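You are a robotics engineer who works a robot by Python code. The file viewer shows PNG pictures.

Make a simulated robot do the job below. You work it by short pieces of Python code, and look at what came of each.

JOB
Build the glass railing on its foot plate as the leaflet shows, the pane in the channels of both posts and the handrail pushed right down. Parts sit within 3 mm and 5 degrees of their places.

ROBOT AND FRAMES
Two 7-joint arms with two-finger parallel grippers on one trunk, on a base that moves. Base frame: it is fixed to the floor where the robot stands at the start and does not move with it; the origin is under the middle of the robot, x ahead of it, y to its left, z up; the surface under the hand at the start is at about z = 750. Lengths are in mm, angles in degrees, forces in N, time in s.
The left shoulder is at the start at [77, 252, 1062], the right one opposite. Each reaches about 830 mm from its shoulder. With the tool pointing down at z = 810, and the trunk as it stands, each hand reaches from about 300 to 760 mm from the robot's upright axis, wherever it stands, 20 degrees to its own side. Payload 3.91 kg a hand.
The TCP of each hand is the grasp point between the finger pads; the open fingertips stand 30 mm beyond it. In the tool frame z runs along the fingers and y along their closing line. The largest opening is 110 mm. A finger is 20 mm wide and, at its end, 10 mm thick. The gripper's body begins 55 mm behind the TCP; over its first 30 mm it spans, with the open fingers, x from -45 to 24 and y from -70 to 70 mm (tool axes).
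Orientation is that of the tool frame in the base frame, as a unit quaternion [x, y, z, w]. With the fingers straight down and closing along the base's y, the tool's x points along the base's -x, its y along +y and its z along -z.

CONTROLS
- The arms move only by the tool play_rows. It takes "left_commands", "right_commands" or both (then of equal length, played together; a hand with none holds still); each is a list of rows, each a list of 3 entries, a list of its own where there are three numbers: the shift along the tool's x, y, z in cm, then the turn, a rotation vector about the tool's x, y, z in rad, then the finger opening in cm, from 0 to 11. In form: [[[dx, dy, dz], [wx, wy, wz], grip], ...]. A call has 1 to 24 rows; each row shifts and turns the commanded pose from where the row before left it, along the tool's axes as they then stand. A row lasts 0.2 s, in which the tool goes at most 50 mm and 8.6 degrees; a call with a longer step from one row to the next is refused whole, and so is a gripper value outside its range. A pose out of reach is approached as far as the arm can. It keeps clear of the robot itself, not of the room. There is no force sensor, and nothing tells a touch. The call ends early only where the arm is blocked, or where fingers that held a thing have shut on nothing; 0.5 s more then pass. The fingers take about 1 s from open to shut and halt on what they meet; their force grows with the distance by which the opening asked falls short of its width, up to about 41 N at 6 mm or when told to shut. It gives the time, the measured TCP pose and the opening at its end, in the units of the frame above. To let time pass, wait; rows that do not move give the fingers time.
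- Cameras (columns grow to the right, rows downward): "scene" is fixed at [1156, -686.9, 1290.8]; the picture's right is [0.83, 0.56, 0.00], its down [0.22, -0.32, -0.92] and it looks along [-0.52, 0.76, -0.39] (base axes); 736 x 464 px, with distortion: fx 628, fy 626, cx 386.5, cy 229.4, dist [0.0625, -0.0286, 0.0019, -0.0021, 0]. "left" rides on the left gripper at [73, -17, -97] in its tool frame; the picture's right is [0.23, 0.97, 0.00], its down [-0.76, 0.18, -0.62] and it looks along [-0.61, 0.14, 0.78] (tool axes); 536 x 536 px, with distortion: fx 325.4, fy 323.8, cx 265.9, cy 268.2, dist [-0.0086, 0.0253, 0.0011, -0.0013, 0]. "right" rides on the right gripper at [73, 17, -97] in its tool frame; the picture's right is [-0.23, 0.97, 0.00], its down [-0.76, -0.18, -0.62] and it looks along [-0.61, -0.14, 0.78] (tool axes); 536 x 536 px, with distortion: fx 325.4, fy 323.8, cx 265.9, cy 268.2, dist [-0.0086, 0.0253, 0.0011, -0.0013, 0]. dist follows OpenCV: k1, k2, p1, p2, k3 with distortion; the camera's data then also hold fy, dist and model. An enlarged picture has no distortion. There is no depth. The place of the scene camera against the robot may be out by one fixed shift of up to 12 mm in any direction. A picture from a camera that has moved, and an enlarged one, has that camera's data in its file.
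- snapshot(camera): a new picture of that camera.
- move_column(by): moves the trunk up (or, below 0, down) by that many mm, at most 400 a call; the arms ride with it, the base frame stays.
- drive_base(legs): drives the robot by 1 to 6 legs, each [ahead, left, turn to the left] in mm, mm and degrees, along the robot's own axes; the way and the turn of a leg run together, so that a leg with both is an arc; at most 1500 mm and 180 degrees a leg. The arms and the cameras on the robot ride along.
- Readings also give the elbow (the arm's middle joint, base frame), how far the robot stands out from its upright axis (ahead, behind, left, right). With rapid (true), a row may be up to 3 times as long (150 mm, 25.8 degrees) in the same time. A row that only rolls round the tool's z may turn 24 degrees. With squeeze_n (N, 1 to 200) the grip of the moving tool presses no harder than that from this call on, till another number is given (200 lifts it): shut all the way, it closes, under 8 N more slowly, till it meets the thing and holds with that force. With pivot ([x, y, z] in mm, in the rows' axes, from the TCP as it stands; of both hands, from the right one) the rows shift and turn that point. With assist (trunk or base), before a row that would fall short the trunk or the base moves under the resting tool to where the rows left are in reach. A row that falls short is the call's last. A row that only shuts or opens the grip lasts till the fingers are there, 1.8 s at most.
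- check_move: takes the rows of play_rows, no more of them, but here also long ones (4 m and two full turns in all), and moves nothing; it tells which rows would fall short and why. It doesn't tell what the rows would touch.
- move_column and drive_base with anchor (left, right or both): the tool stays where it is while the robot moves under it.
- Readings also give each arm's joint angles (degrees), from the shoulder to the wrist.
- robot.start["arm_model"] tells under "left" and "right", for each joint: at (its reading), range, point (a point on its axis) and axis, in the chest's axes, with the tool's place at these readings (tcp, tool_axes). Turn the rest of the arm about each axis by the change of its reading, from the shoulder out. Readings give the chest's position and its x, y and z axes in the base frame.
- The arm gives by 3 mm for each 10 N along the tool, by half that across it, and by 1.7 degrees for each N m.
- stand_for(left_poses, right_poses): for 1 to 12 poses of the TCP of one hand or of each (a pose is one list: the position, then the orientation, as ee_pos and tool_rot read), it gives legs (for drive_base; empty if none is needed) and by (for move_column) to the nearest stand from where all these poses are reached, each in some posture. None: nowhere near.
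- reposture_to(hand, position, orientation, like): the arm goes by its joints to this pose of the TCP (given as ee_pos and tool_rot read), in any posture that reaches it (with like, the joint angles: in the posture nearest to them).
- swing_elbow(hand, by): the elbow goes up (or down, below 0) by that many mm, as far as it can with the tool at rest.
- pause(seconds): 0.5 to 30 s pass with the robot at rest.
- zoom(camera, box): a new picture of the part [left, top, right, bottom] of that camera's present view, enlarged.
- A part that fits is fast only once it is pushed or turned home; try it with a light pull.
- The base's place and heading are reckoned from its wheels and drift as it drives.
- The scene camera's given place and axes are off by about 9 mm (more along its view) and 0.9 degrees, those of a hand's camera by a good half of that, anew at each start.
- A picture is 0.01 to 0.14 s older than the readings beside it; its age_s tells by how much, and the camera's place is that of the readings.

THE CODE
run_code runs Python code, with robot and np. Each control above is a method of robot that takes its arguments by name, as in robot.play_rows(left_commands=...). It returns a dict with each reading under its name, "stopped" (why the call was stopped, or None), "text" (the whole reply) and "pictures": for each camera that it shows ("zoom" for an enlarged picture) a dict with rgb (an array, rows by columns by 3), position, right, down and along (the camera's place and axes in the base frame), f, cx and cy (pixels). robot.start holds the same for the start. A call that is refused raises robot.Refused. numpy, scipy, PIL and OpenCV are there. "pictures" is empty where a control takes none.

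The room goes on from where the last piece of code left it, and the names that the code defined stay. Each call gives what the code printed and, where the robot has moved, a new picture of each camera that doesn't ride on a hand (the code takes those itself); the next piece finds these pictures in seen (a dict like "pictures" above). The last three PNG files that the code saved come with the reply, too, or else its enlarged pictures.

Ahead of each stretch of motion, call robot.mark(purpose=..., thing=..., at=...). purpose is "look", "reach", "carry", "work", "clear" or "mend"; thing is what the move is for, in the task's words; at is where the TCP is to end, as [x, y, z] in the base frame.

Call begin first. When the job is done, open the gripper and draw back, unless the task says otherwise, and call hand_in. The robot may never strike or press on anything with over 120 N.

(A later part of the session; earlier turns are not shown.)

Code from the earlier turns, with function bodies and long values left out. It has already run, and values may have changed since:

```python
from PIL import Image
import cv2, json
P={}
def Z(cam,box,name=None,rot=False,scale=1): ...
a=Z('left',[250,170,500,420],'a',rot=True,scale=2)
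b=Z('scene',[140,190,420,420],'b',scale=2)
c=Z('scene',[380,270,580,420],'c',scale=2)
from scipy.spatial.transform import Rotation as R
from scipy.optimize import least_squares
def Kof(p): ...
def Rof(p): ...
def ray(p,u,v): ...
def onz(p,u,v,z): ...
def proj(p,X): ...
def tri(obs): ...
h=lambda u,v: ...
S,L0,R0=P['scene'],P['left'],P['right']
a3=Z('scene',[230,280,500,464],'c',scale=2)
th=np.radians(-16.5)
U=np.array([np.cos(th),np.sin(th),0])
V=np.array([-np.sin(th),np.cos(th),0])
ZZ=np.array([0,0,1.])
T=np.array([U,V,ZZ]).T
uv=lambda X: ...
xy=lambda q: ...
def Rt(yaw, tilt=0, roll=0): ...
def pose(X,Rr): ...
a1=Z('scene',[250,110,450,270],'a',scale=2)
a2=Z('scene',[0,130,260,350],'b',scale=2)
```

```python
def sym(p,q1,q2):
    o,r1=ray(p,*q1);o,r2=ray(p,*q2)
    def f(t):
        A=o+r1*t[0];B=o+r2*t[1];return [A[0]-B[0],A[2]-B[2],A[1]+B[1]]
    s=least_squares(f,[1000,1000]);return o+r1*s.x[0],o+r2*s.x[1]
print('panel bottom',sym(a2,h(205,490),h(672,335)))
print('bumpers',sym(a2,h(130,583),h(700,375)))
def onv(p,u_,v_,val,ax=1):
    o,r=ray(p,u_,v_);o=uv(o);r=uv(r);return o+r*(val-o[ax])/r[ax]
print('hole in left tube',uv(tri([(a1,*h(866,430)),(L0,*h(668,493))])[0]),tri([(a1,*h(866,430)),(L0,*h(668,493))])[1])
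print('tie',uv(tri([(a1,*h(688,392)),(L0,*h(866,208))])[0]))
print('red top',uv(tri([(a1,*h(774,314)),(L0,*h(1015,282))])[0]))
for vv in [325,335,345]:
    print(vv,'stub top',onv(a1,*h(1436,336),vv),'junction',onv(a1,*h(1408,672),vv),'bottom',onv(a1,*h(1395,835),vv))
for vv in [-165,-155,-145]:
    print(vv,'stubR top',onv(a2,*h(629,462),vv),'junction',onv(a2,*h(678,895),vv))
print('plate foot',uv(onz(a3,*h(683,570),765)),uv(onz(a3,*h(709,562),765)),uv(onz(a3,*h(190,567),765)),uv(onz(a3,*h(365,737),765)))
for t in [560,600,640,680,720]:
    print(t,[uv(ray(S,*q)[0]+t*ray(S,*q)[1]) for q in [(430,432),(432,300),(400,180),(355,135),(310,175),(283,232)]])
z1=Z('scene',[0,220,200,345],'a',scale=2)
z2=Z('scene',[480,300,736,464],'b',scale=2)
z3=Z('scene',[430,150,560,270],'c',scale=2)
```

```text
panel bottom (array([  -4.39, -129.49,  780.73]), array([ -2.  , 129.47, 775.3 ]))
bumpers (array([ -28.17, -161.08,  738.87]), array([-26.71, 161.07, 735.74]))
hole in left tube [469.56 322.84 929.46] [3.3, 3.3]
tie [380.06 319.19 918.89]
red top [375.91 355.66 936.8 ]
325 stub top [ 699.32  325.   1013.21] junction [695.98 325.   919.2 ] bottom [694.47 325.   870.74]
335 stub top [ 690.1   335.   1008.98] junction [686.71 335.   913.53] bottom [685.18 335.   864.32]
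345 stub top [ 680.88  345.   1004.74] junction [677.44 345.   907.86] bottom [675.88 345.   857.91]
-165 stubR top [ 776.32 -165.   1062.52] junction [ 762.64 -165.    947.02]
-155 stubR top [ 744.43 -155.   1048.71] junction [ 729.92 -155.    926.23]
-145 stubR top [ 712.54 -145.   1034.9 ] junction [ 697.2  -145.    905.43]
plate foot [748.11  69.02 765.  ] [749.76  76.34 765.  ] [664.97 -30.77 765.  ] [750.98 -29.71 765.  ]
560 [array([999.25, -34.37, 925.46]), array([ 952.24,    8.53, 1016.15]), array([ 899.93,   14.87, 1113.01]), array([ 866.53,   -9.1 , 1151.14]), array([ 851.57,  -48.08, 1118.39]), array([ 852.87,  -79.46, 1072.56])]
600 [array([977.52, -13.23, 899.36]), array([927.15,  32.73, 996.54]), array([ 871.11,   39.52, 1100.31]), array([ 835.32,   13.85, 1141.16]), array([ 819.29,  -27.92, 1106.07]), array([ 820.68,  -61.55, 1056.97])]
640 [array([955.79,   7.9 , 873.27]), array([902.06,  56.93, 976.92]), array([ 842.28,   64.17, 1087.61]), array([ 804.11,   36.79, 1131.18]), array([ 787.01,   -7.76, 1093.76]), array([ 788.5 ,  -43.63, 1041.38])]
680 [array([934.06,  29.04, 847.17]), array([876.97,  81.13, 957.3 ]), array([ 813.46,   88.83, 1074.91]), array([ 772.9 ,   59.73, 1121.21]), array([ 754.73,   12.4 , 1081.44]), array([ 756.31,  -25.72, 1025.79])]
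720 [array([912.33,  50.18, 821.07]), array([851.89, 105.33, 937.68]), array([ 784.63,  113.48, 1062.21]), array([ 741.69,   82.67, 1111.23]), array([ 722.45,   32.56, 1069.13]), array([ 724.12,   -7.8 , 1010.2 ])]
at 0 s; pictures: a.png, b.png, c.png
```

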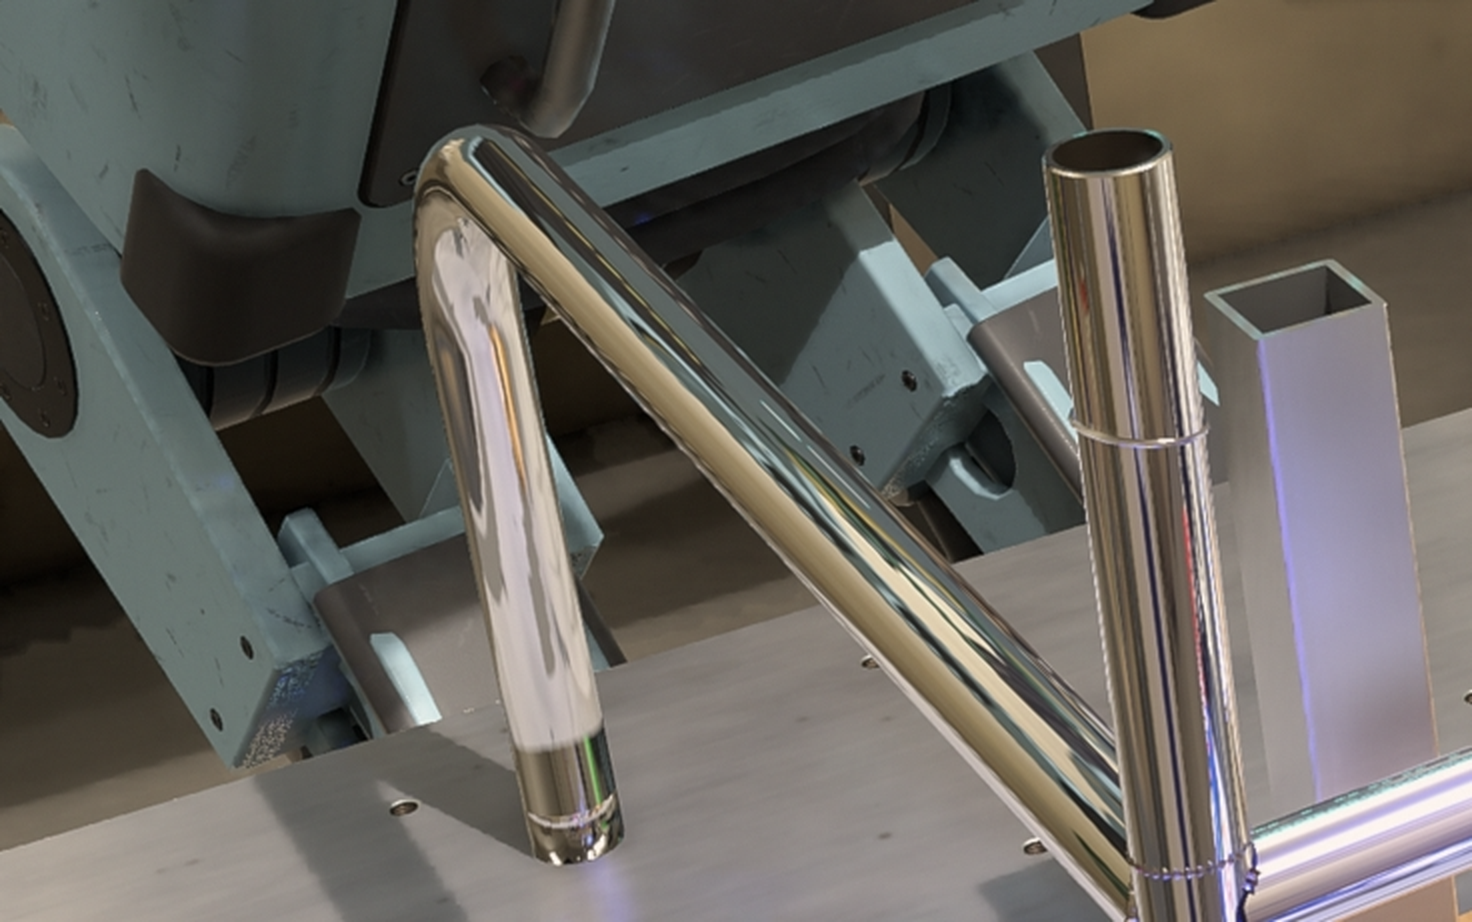

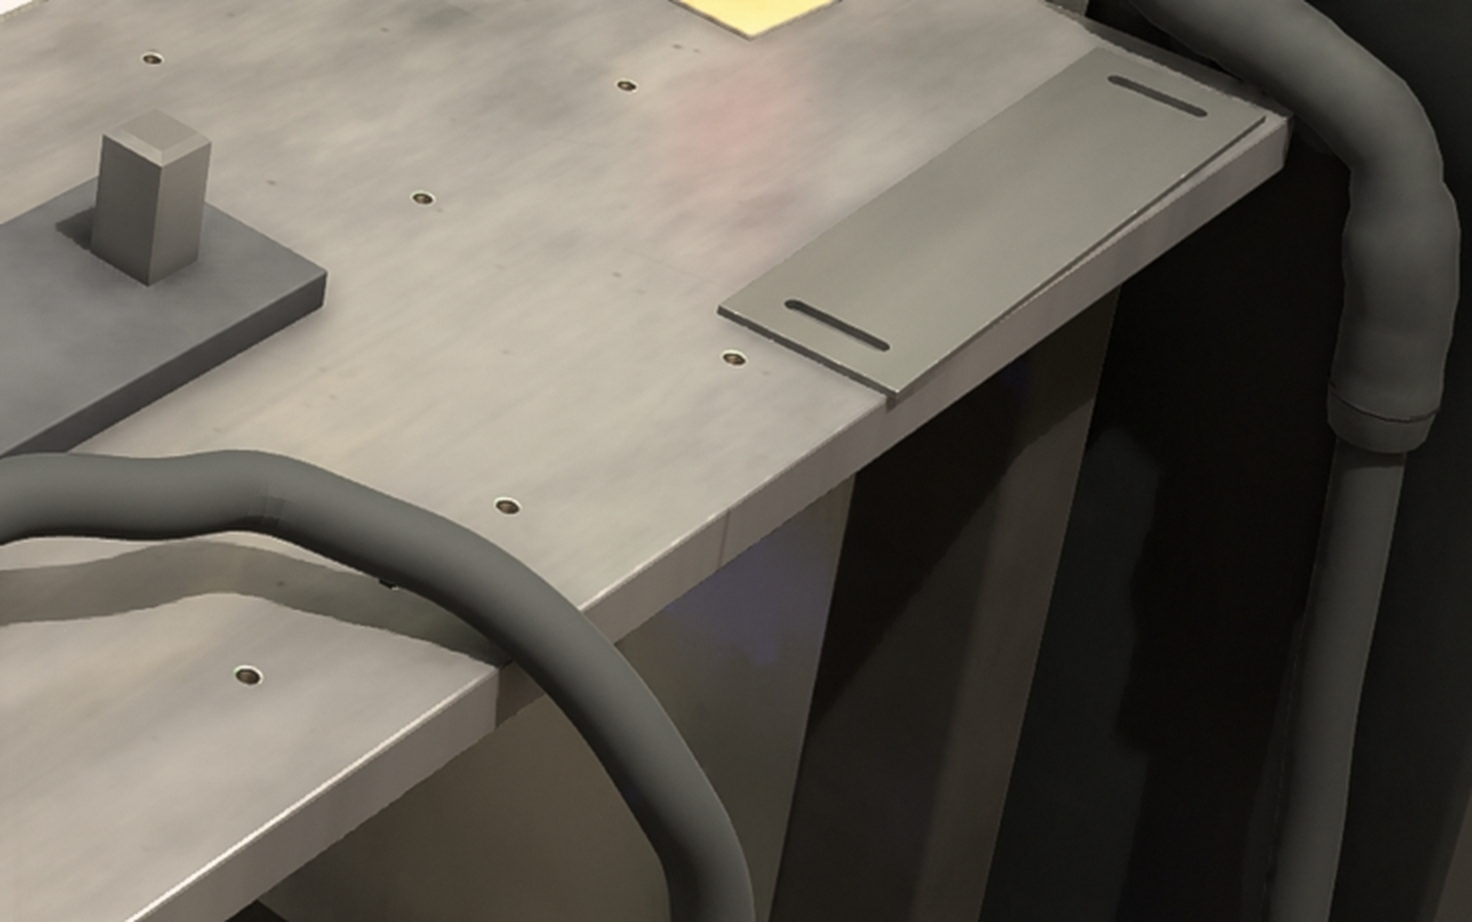

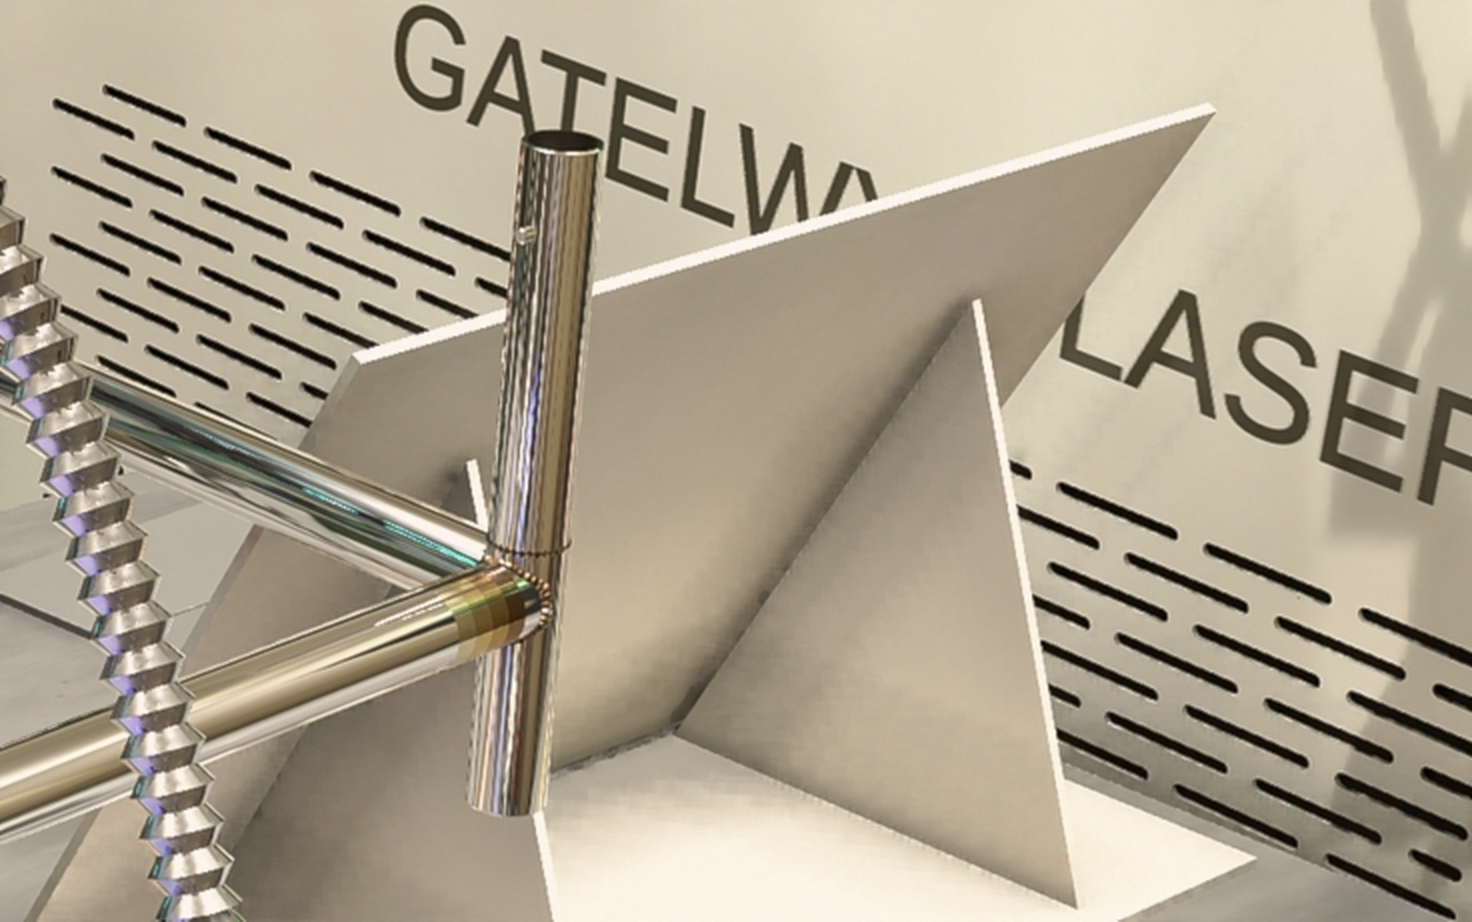

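```python
r=robot.check_move(left_commands=[[[-6,-7,9],[0,0,0.28],11]]);print(r)
r=robot.check_move(left_commands=[[[-6,-7,-10],[0,0,0.28],11]]);print(r['text'])
r=robot.check_move(left_commands=[[[-33,-5,9],[0,0,0.28],11]]);print(r['text'])
print('dark thing',uv(onz(z2,*h(262,903),0)))
print('pink',[uv(onz(R0,*h(*q),750)) for q in [(0,120),(163,525),(100,545),(10,645)]])
print('leaflet top',onv(z3,*h(356,356),350),onv(z3,*h(1212,108),636))
zz=Z('right',[0,180,200,380],'a',rot=True,scale=2)
ims=[]
for q in [(431,420),(434,360),(429,280),(412,210),(385,157),(352,137),(322,160)]:
    p=Z('scene',[q[0]-24,q[1]-15,q[0]+24,q[1]+15]); ims.append(p)
    print(p['rgb'].shape,p['f'])
W=Image.new('RGB',(4*400,2*464))
for i,p in enumerate(ims):
    W.paste(Image.fromarray(p['rgb'][:,168:568]),((i%4)*400,(i//4)*464))
W.save('b.png')
g=Z('scene',[270,0,430,180],'c',scale=2)
```

```text
{'stopped': None, 'text': 'every row is in reach', 'every row is in reach': '', 'pictures': {}}
every row is in reach
left hand would fall short: row 1 (row 1: the arm is stretched; short by 153.0 mm and 7.0 degrees; no clear posture reaches the last pose from here; it does with the base 200.0 mm ahead and 0.0 to the left; with assist the robot looks for a place from which the rows are in reach)
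dark thing [476.11 836.92   0.  ]
pink [array([ 342.16, -342.14,  750.  ]), array([ 603.52, -339.74,  750.  ]), array([ 626.52, -394.38,  750.  ]), array([ 748.84, -512.98,  750.  ])]
leaflet top [620.99 350.   941.75] [627.04 636.   942.33]
(461, 736, 3) 9688.2
(461, 736, 3) 9654.8
(461, 736, 3) 9631.8
(461, 736, 3) 9605.4
(461, 736, 3) 9605.4
(461, 736, 3) 9631.8
(461, 736, 3) 9605.4
at 0 s; pictures: scene, a.png, b.png, c.png
```

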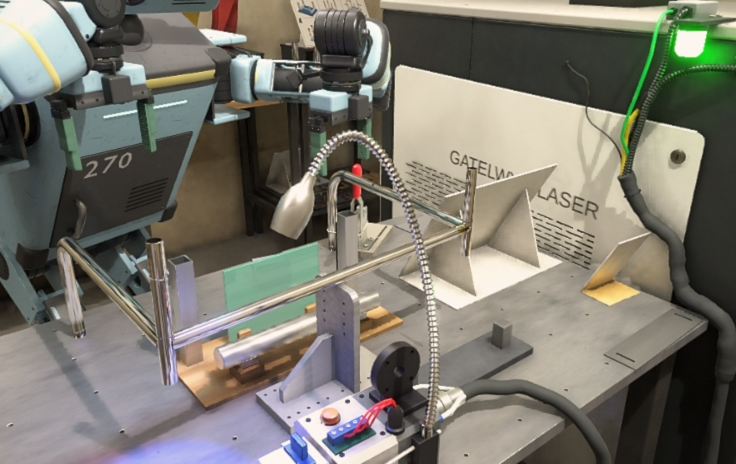

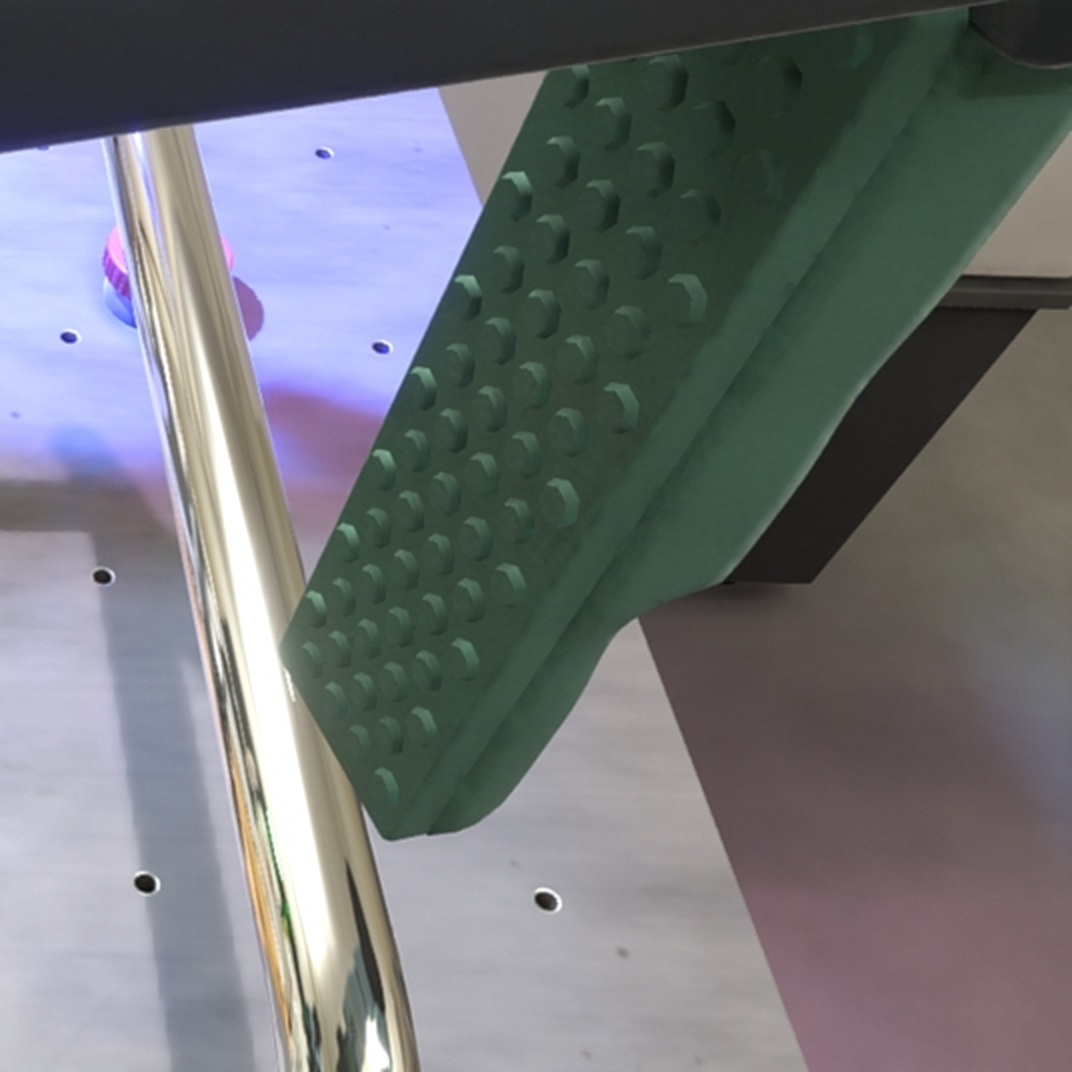

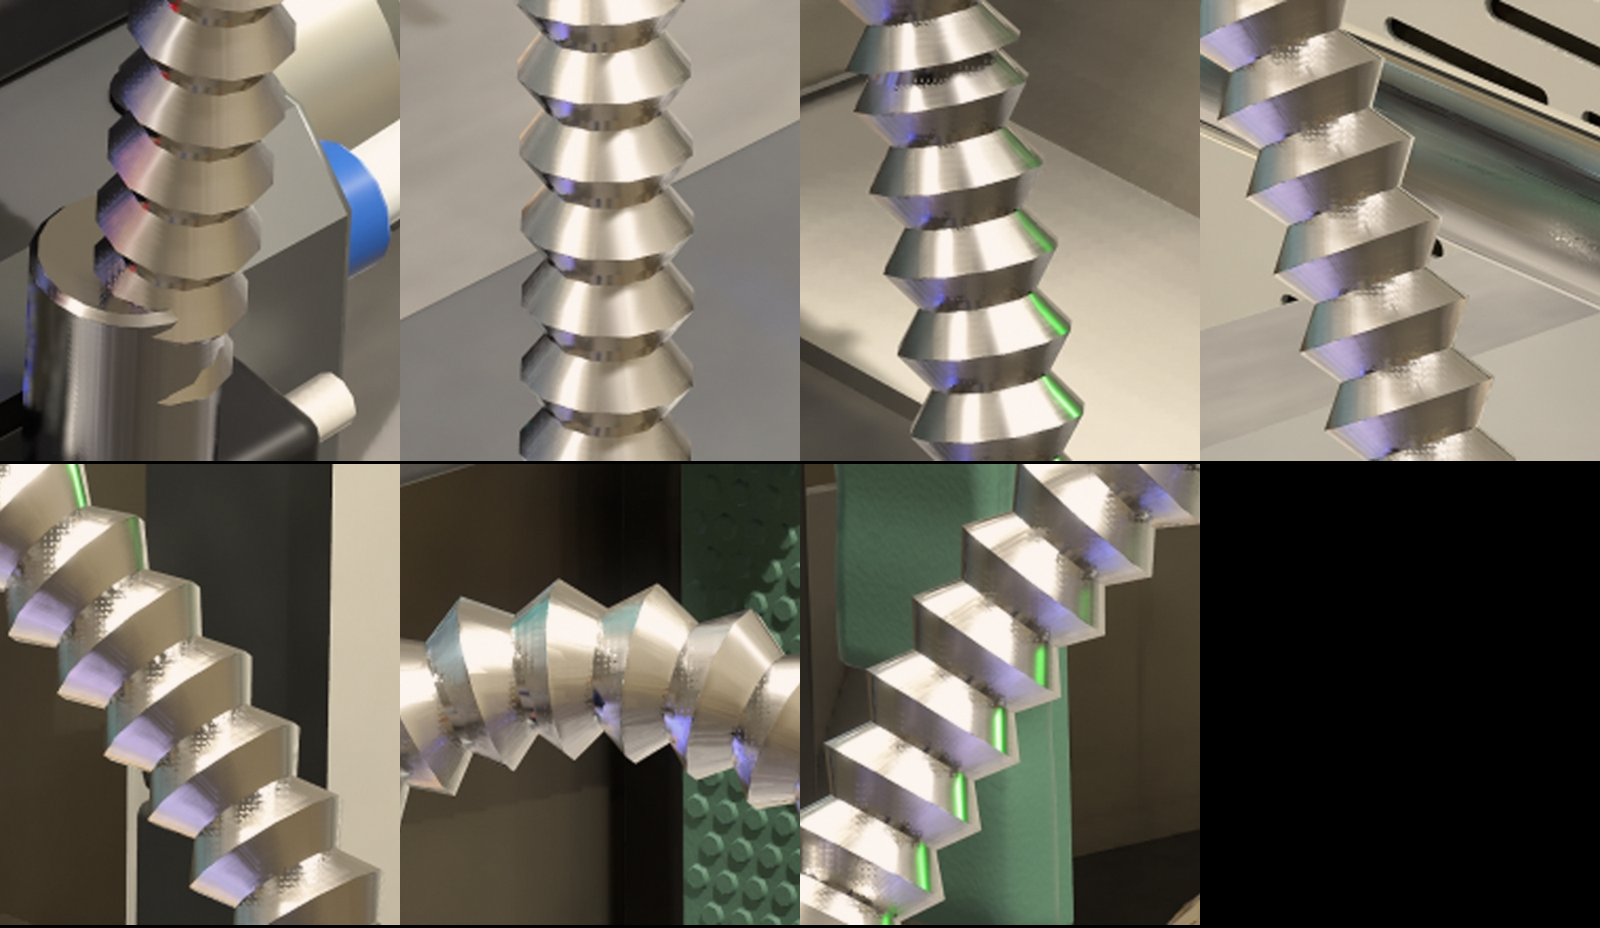

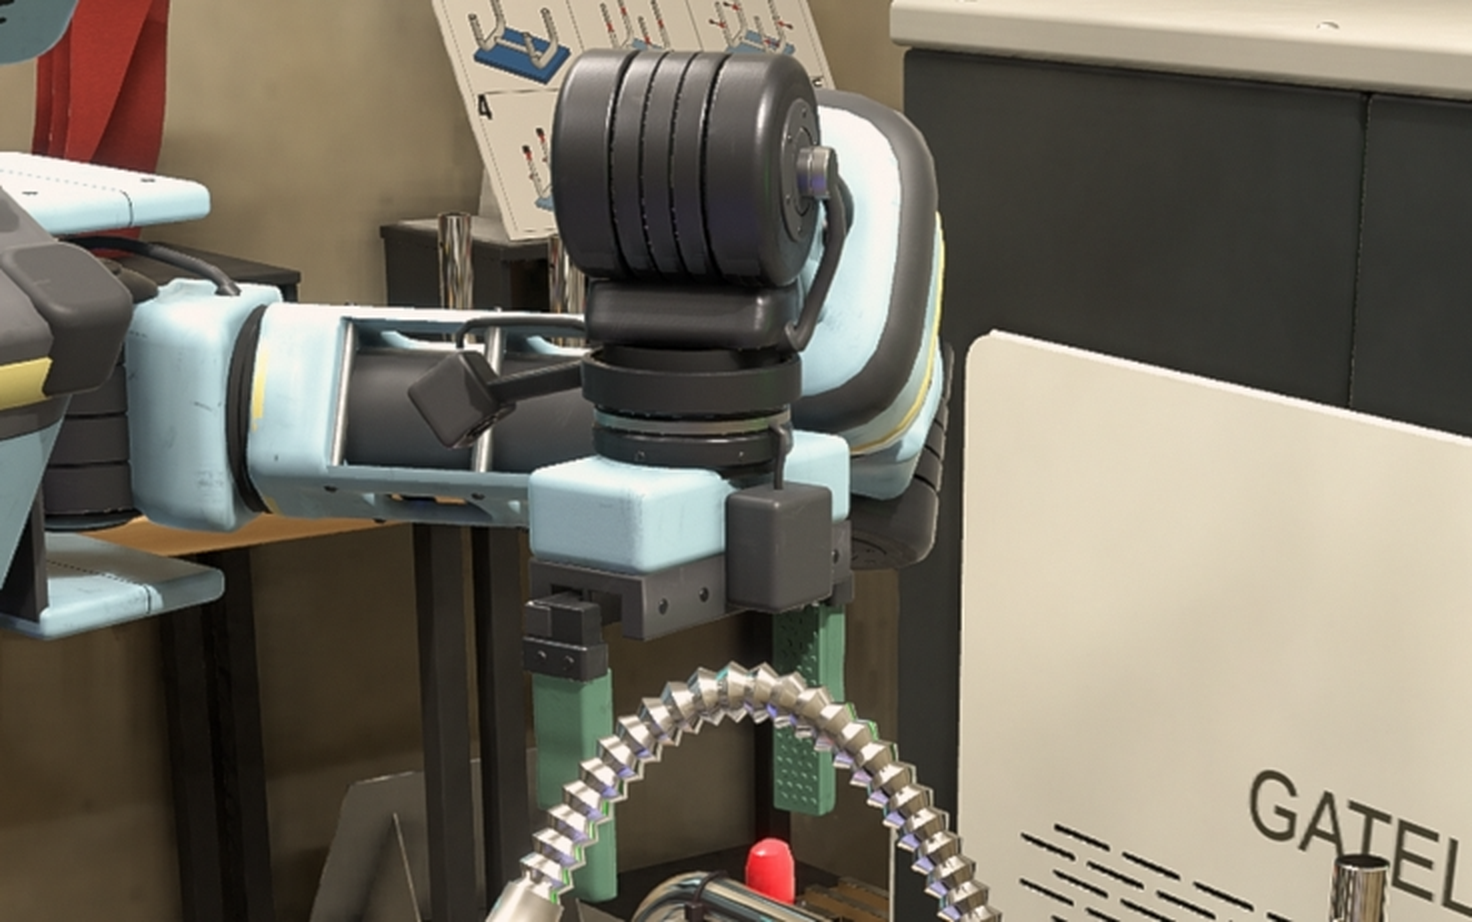

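```python
AM=robot.start['arm_model']
state=dict(robot.start)
def upd(r):
    for k,v in r.items():
        if k not in('pictures',): state[k]=v
    return r
def cur(hand='left'): return np.array(state[hand+'_ee_pos'],float),R.from_quat(state[hand+'_tool_rot'])
def fk(q,hand='left',chest=None):
    m=AM[hand]; Rr=np.eye(3);t=np.zeros(3);pts=[];axs=[]
    for i in range(7):
        p=np.array(m['point'][i]);a=np.array(m['axis'][i]);a=a/np.linalg.norm(a)
        pts.append(Rr@p+t);axs.append(Rr@a)
        Ri=R.from_rotvec(a*np.radians(q[i]-m['at'][i])).as_matrix()
        t=t+Rr@(p-Ri@p);Rr=Rr@Ri
    tcp=Rr@np.array(m['tcp'])+t;Ro=Rr@np.array(m['tool_axes']).T
    if chest is None: chest=(np.array(state['chest position']),np.array(state['chest axes']).T)
    cp,cR=chest
    return cR@tcp+cp,cR@Ro,np.array(pts)@cR.T+cp,np.array(axs)@cR.T
print(fk(state['left_joint angles'])[:3])
X0,Q0=cur()
camT=Q0.inv().apply(L0['position']-X0); camR=Q0.inv().as_matrix()@Rof(L0)
print(camT,camR.T)
def fakecam(X,Q):
    M=Q.as_matrix()@camR
    return dict(position=X+Q.apply(camT),right=M[:,0],down=M[:,1],along=M[:,2],f=325.4,cx=265.9,cy=268.2)
leafc=[xy(q) for q in [(514,352,752),(514,636,752),(625,636,942),(622,350,942)]]
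im=L0['rgb'].copy()
for (yaw,tilt,dz),col in zip([(0,0,0),(20,22,0),(25,15,40),(30,25,20)],[(255,0,0),(0,255,0),(0,0,255),(255,255,0)]):
    pp=proj(fakecam(X0+[0,0,dz],Rt(yaw,tilt)),leafc);print(pp.round())
    cv2.polylines(im,[pp.round().astype(np.int32)],True,col,1)
Image.fromarray(im).resize((1072,1072)).save('a.png')
for q in [(855,470),(1025,360),(1120,290)]:
    o,r_=ray(z2,*h(*q)); print('leg edge',[onv(z2,*h(*q),vv).round() for vv in (500,550,600)])
print('back wall',[uv(onz(S,*h(*q),0)) for q in [(340,500),(490,470)]])
```

```text
(array([ 513.41,  129.21, 1000.88]), array([[-1., -0., -0.],
       [-0.,  1.,  0.],
       [ 0.,  0., -1.]]), array([[  77.31,  183.5 , 1061.92],
       [  77.31,  253.5 , 1061.92],
       [ 166.5 ,  298.18, 1057.58],
       [ 387.23,  378.45, 1060.13],
       [ 446.73,  305.91, 1102.01],
       [ 513.59,  129.08, 1190.89],
       [ 513.59,  129.09, 1135.88]]))
[ 71.83 -17.36 -99.2 ] [[ 0.23  0.97 -0.  ]
 [-0.76  0.18 -0.62]
 [-0.61  0.14  0.78]]
[[304. 194.]
 [470. 285.]
 [471. 458.]
 [254. 389.]]
[[297. 107.]
 [405. 239.]
 [347. 368.]
 [196. 297.]]
[[282. 120.]
 [374. 253.]
 [321. 373.]
 [183. 281.]]
[[285.  79.]
 [366. 225.]
 [301. 340.]
 [168. 258.]]
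leg edge [array([900., 500., 666.]), array([876., 550., 629.]), array([851., 600., 591.])]
leg edge [array([941., 500., 726.]), array([919., 550., 692.]), array([897., 600., 658.])]
leg edge [array([962., 500., 760.]), array([941., 550., 728.]), array([921., 600., 696.])]
back wall [array([-1517.72,   619.3 ,     0.  ]), array([-1454.36,   983.76,     0.  ])]
at 0 s; pictures: a.png
```

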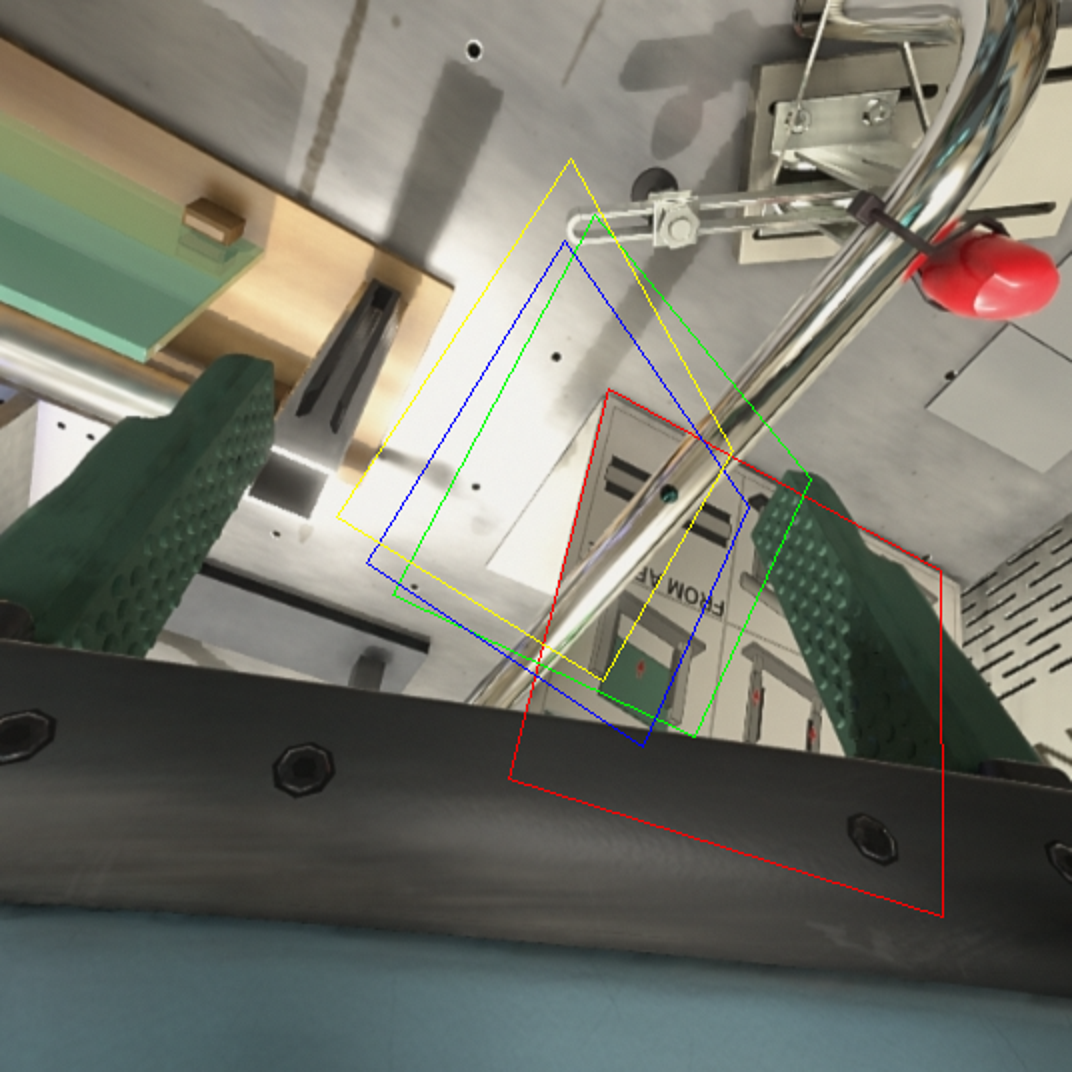

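```python
from scipy.spatial.transform import Slerp
from scipy.ndimage import gaussian_filter1d
def plan(X,Q,wps,step=30.,astep=7.,blend=0.,ease=True):
    # wps: list of (pos,rot); returns poses along a rounded path
    Ps=[np.array(X,float)]+[np.array(w[0],float) for w in wps];Qs=[Q]+[w[1] for w in wps]
    c=[0]
    for i in range(1,len(Ps)):
        c.append(c[-1]+max(np.linalg.norm(Ps[i]-Ps[i-1])/step,np.degrees((Qs[i-1].inv()*Qs[i]).magnitude())/astep,1e-3))
    c=np.array(c);N=600;s=np.linspace(0,c[-1],N)
    PP=np.stack([np.interp(s,c,np.array(Ps)[:,k]) for k in range(3)],1)
    QQ=Slerp(c,R.concatenate(Qs))(s).as_quat()
    for i in range(1,N):
        if QQ[i]@QQ[i-1]<0: QQ[i]*=-1
    A=np.hstack([PP,QQ])
    if blend>0:
        sg=blend/step/(s[1]-s[0]);k=min(int(4*sg)+1,N-1)
        Ap=np.vstack([2*A[0]-A[k:0:-1],A,2*A[-1]-A[-2:-k-2:-1]]);A=gaussian_filter1d(Ap,sg,axis=0)[k:k+N]
    n=int(np.ceil(c[-1]+(1 if ease and c[-1]>1.5 else 0)))
    w=np.ones(n)
    if ease and n>2: w[0]=w[-1]=.5
    ss=np.cumsum(w)/w.sum()*c[-1]
    out=np.stack([np.interp(ss,s,A[:,k]) for k in range(7)],1)
    res=[(o[:3],R.from_quat(o[3:])) for o in out];res[-1]=(Ps[-1],Qs[-1]);return res
def torows(X,Q,poses,grip):
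    rows=[];g=np.broadcast_to(np.array(grip,float),(len(poses),))
    for (p,q),gg in zip(poses,g):
        rows.append([[float(v) for v in Q.inv().apply(p-X)/10],[float(v) for v in (Q.inv()*q).as_rotvec()],float(gg)]);X,Q=p,q
    return rows
def rep(r):
    upd(r);X,Q=cur()
    print('stopped',r['stopped'],'t',state['t'],'tcp uv',uv(X),'ypr',(Q*R.from_quat([0,1,0,0]).inv()).as_euler('ZYX',degrees=True),'gap',state['left_finger_gap'])
    print(' q',state['left_joint angles'],'elbow uv',uv(state['left_elbow']),'chest',state['chest position'],'base',state['robot x, y, heading'])
LOG=[]
def snap(cam='left',name=None):
    r=robot.snapshot(camera=cam);p=r['pictures'][cam]
    if cam!='scene': p['tcp']=cur(cam)
    LOG.append(p)
    if name:
        im=Image.fromarray(p['rgb']);im.resize((im.width*2,im.height*2),Image.LANCZOS).save(name+'.png')
    return p
L0['tcp']=cur('left');R0['tcp']=cur('right')
# keep sharp tiles of the start view for later calibration
def tiles(cam='left',n=3,rows=(0,1)):
    w=536/n;out=[]
    for j in rows:
        for i in range(n):
            p=Z(cam,[max(0,int(i*w)-6),max(0,int(j*w)-6),min(536,int((i+1)*w)+6),min(536,int((j+1)*w)+6)]);p['tcp']=cur(cam);out.append(p)
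    return out
TL0=tiles('left');TR0=tiles('right')
postL_0=Z('left',[105,130,245,270]);postL_0['tcp']=cur()
postR_0=Z('right',[205,215,325,335]);postR_0['tcp']=cur('right')
X,Q=cur();tgt=X+[0,0,25]
rows=torows(X,Q,plan(X,Q,[(tgt,Rt(22,25))]),11)
print(robot.check_move(left_commands=rows)['text'])
robot.mark(purpose='look',thing='leaflet',at=[float(v) for v in tgt])
r=robot.play_rows(left_commands=rows);rep(r);print(r['text'])
L1=snap('left','a');TL1=tiles()
lf=Z('left',[140,70,440,370],'b',rot=True,scale=2)
```

```text
every row is in reach
stopped None t 1.7 tcp uv [ 456.04  268.79 1024.9 ] ypr [ 22.1  -24.9   -0.16] gap 110.0
 q [139.3, 30.3, -85.8, 110.1, 83.7, -101.6, 99.4] elbow uv [ 240.39  480.98 1150.7 ] chest [60.4, 1.6, 1073.0] base [-3.0, -1.5, 0.2]
t: 1.7
left_ee_pos: [513.6, 128.2, 1024.9]
left_tool_rot: [-0.187, 0.959, 0.04, 0.212]
left_finger_gap: 110.0
left_joint angles: [139.3, 30.3, -85.8, 110.1, 83.7, -101.6, 99.4]
left_elbow: [367.1, 392.9, 1150.7]
right_ee_pos: [323.1, -169.5, 1050.3]
right_tool_rot: [0.0, 1.0, 0.001, 0.0]
right_finger_gap: 110.3
right_joint angles: [125.5, 38.9, -54.0, 132.4, -60.4, 115.1, -78.9]
right_elbow: [351.1, -441.8, 1090.9]
left joints allow a turn about the tool's z of: [270.0, -70.0]
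trunk travel left (down, up): [-324.0, 190.0]
robot x, y, heading: [-3.0, -1.5, 0.2]
stands out: [557.0, 311.0, 456.0, 519.0]
chest position: [60.4, 1.6, 1073.0]
chest axes: [[0.8456, 0.0, -0.5337], [0.0, 1.0, -0.0001], [0.5337, 0.0001, 0.8456]]
at 2 s; pictures: scene, a.png, b.png
```

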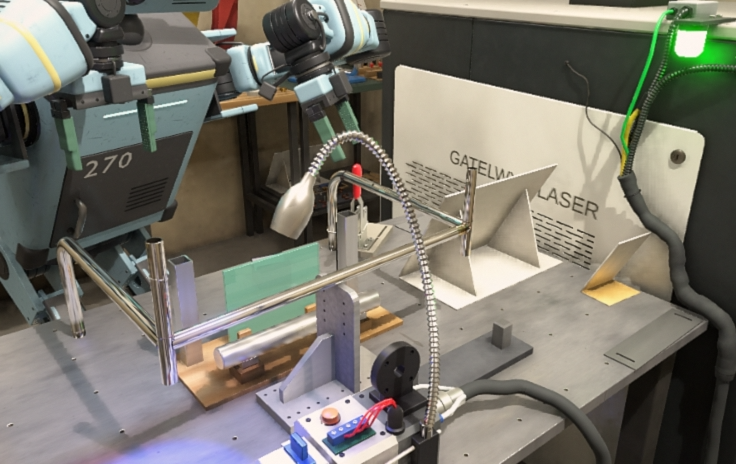

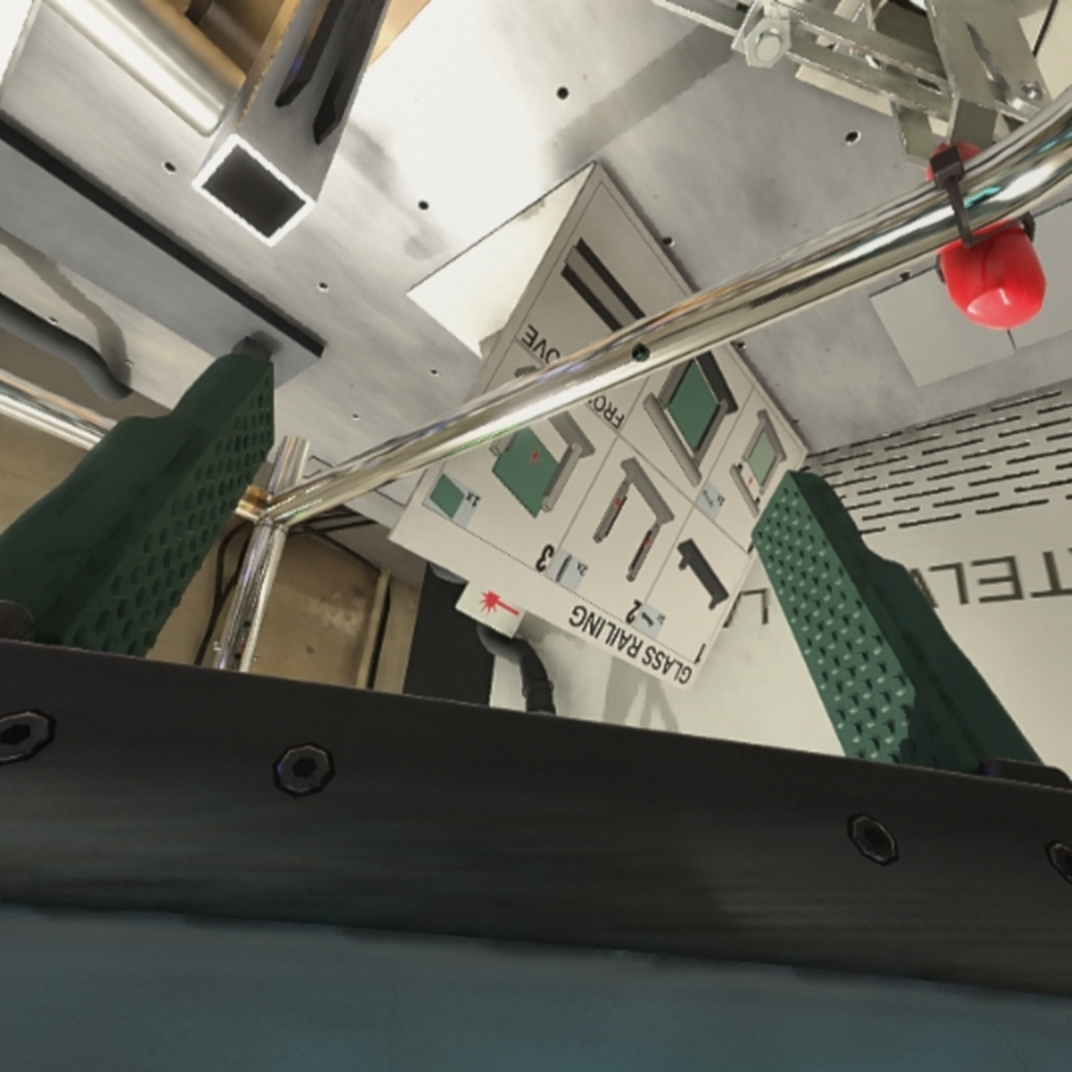

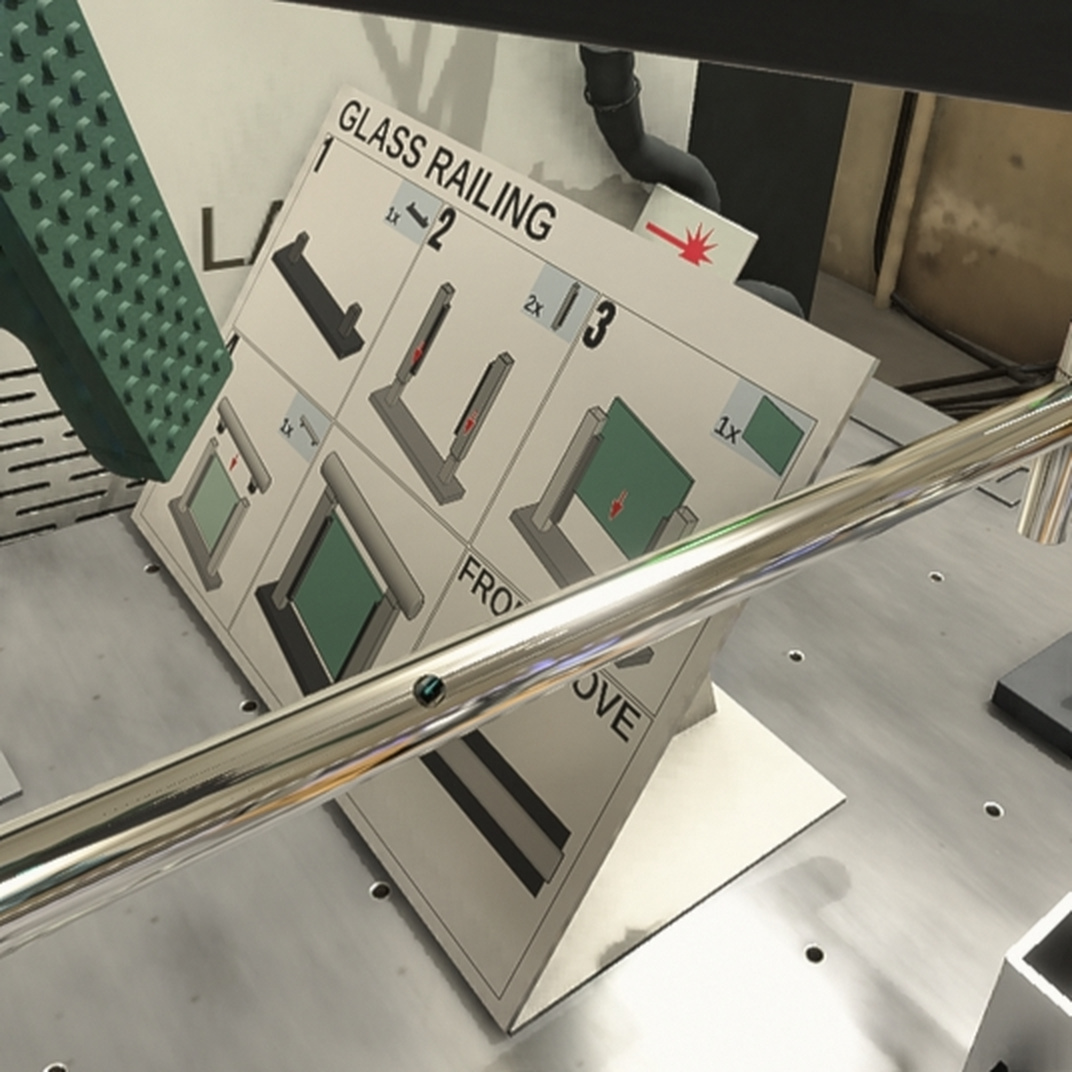

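```python
un=lambda u,v:h(1071-u,1071-v)
cs=[un(340,86),un(876,360),un(508,1035),un(131,515)]
dirs=[ray(lf,*q)[1] for q in cs]
Wd,Hd=1500,1160
acc=np.zeros((Hd,Wd,3),np.uint8)
for x0 in range(185,405,70):
    for y0 in range(70,350,70):
        p=Z('left',[x0-5,y0-5,x0+80,y0+80])
        src=proj(p,[p['position']+d*300 for d in dirs]).astype(np.float32)
        H=cv2.getPerspectiveTransform(src,np.float32([[0,0],[Wd,0],[Wd,Hd],[0,Hd]]))
        w=cv2.warpPerspective(p['rgb'],H,(Wd,Hd),flags=cv2.INTER_CUBIC);m=np.zeros(p['rgb'].shape[:2],np.uint8);m[4:-4,4:-4]=1
        m=cv2.warpPerspective(m,H,(Wd,Hd))>0;acc[m]=w[m]
Image.fromarray(acc).save('a.png')
postL_1=Z('left',[80,0,220,140],'b',scale=2);postL_1['tcp']=cur()
print('junction',uv(tri([(z3,*h(520,595)),(L1,*h(270,510))])[0]),'stub bottom',uv(tri([(z3,*h(507,808)),(L1,*h(295,440))])[0]))
print('hole',uv(tri([(a1,*h(866,430)),(L0,*h(668,493)),(L1,*h(640,352))])[0]))
print('wall',uv(onz(L1,*h(815,452),750)),uv(onz(L1,*h(1071,378),750)))
```

```text
junction [699.06 322.49 922.01] stub bottom [698.5  323.16 874.84]
hole [468.92 323.68 929.7 ]
wall [510.42 666.22 750.  ] [342.98 667.14 750.  ]
at 2 s; pictures: a.png, b.png
```

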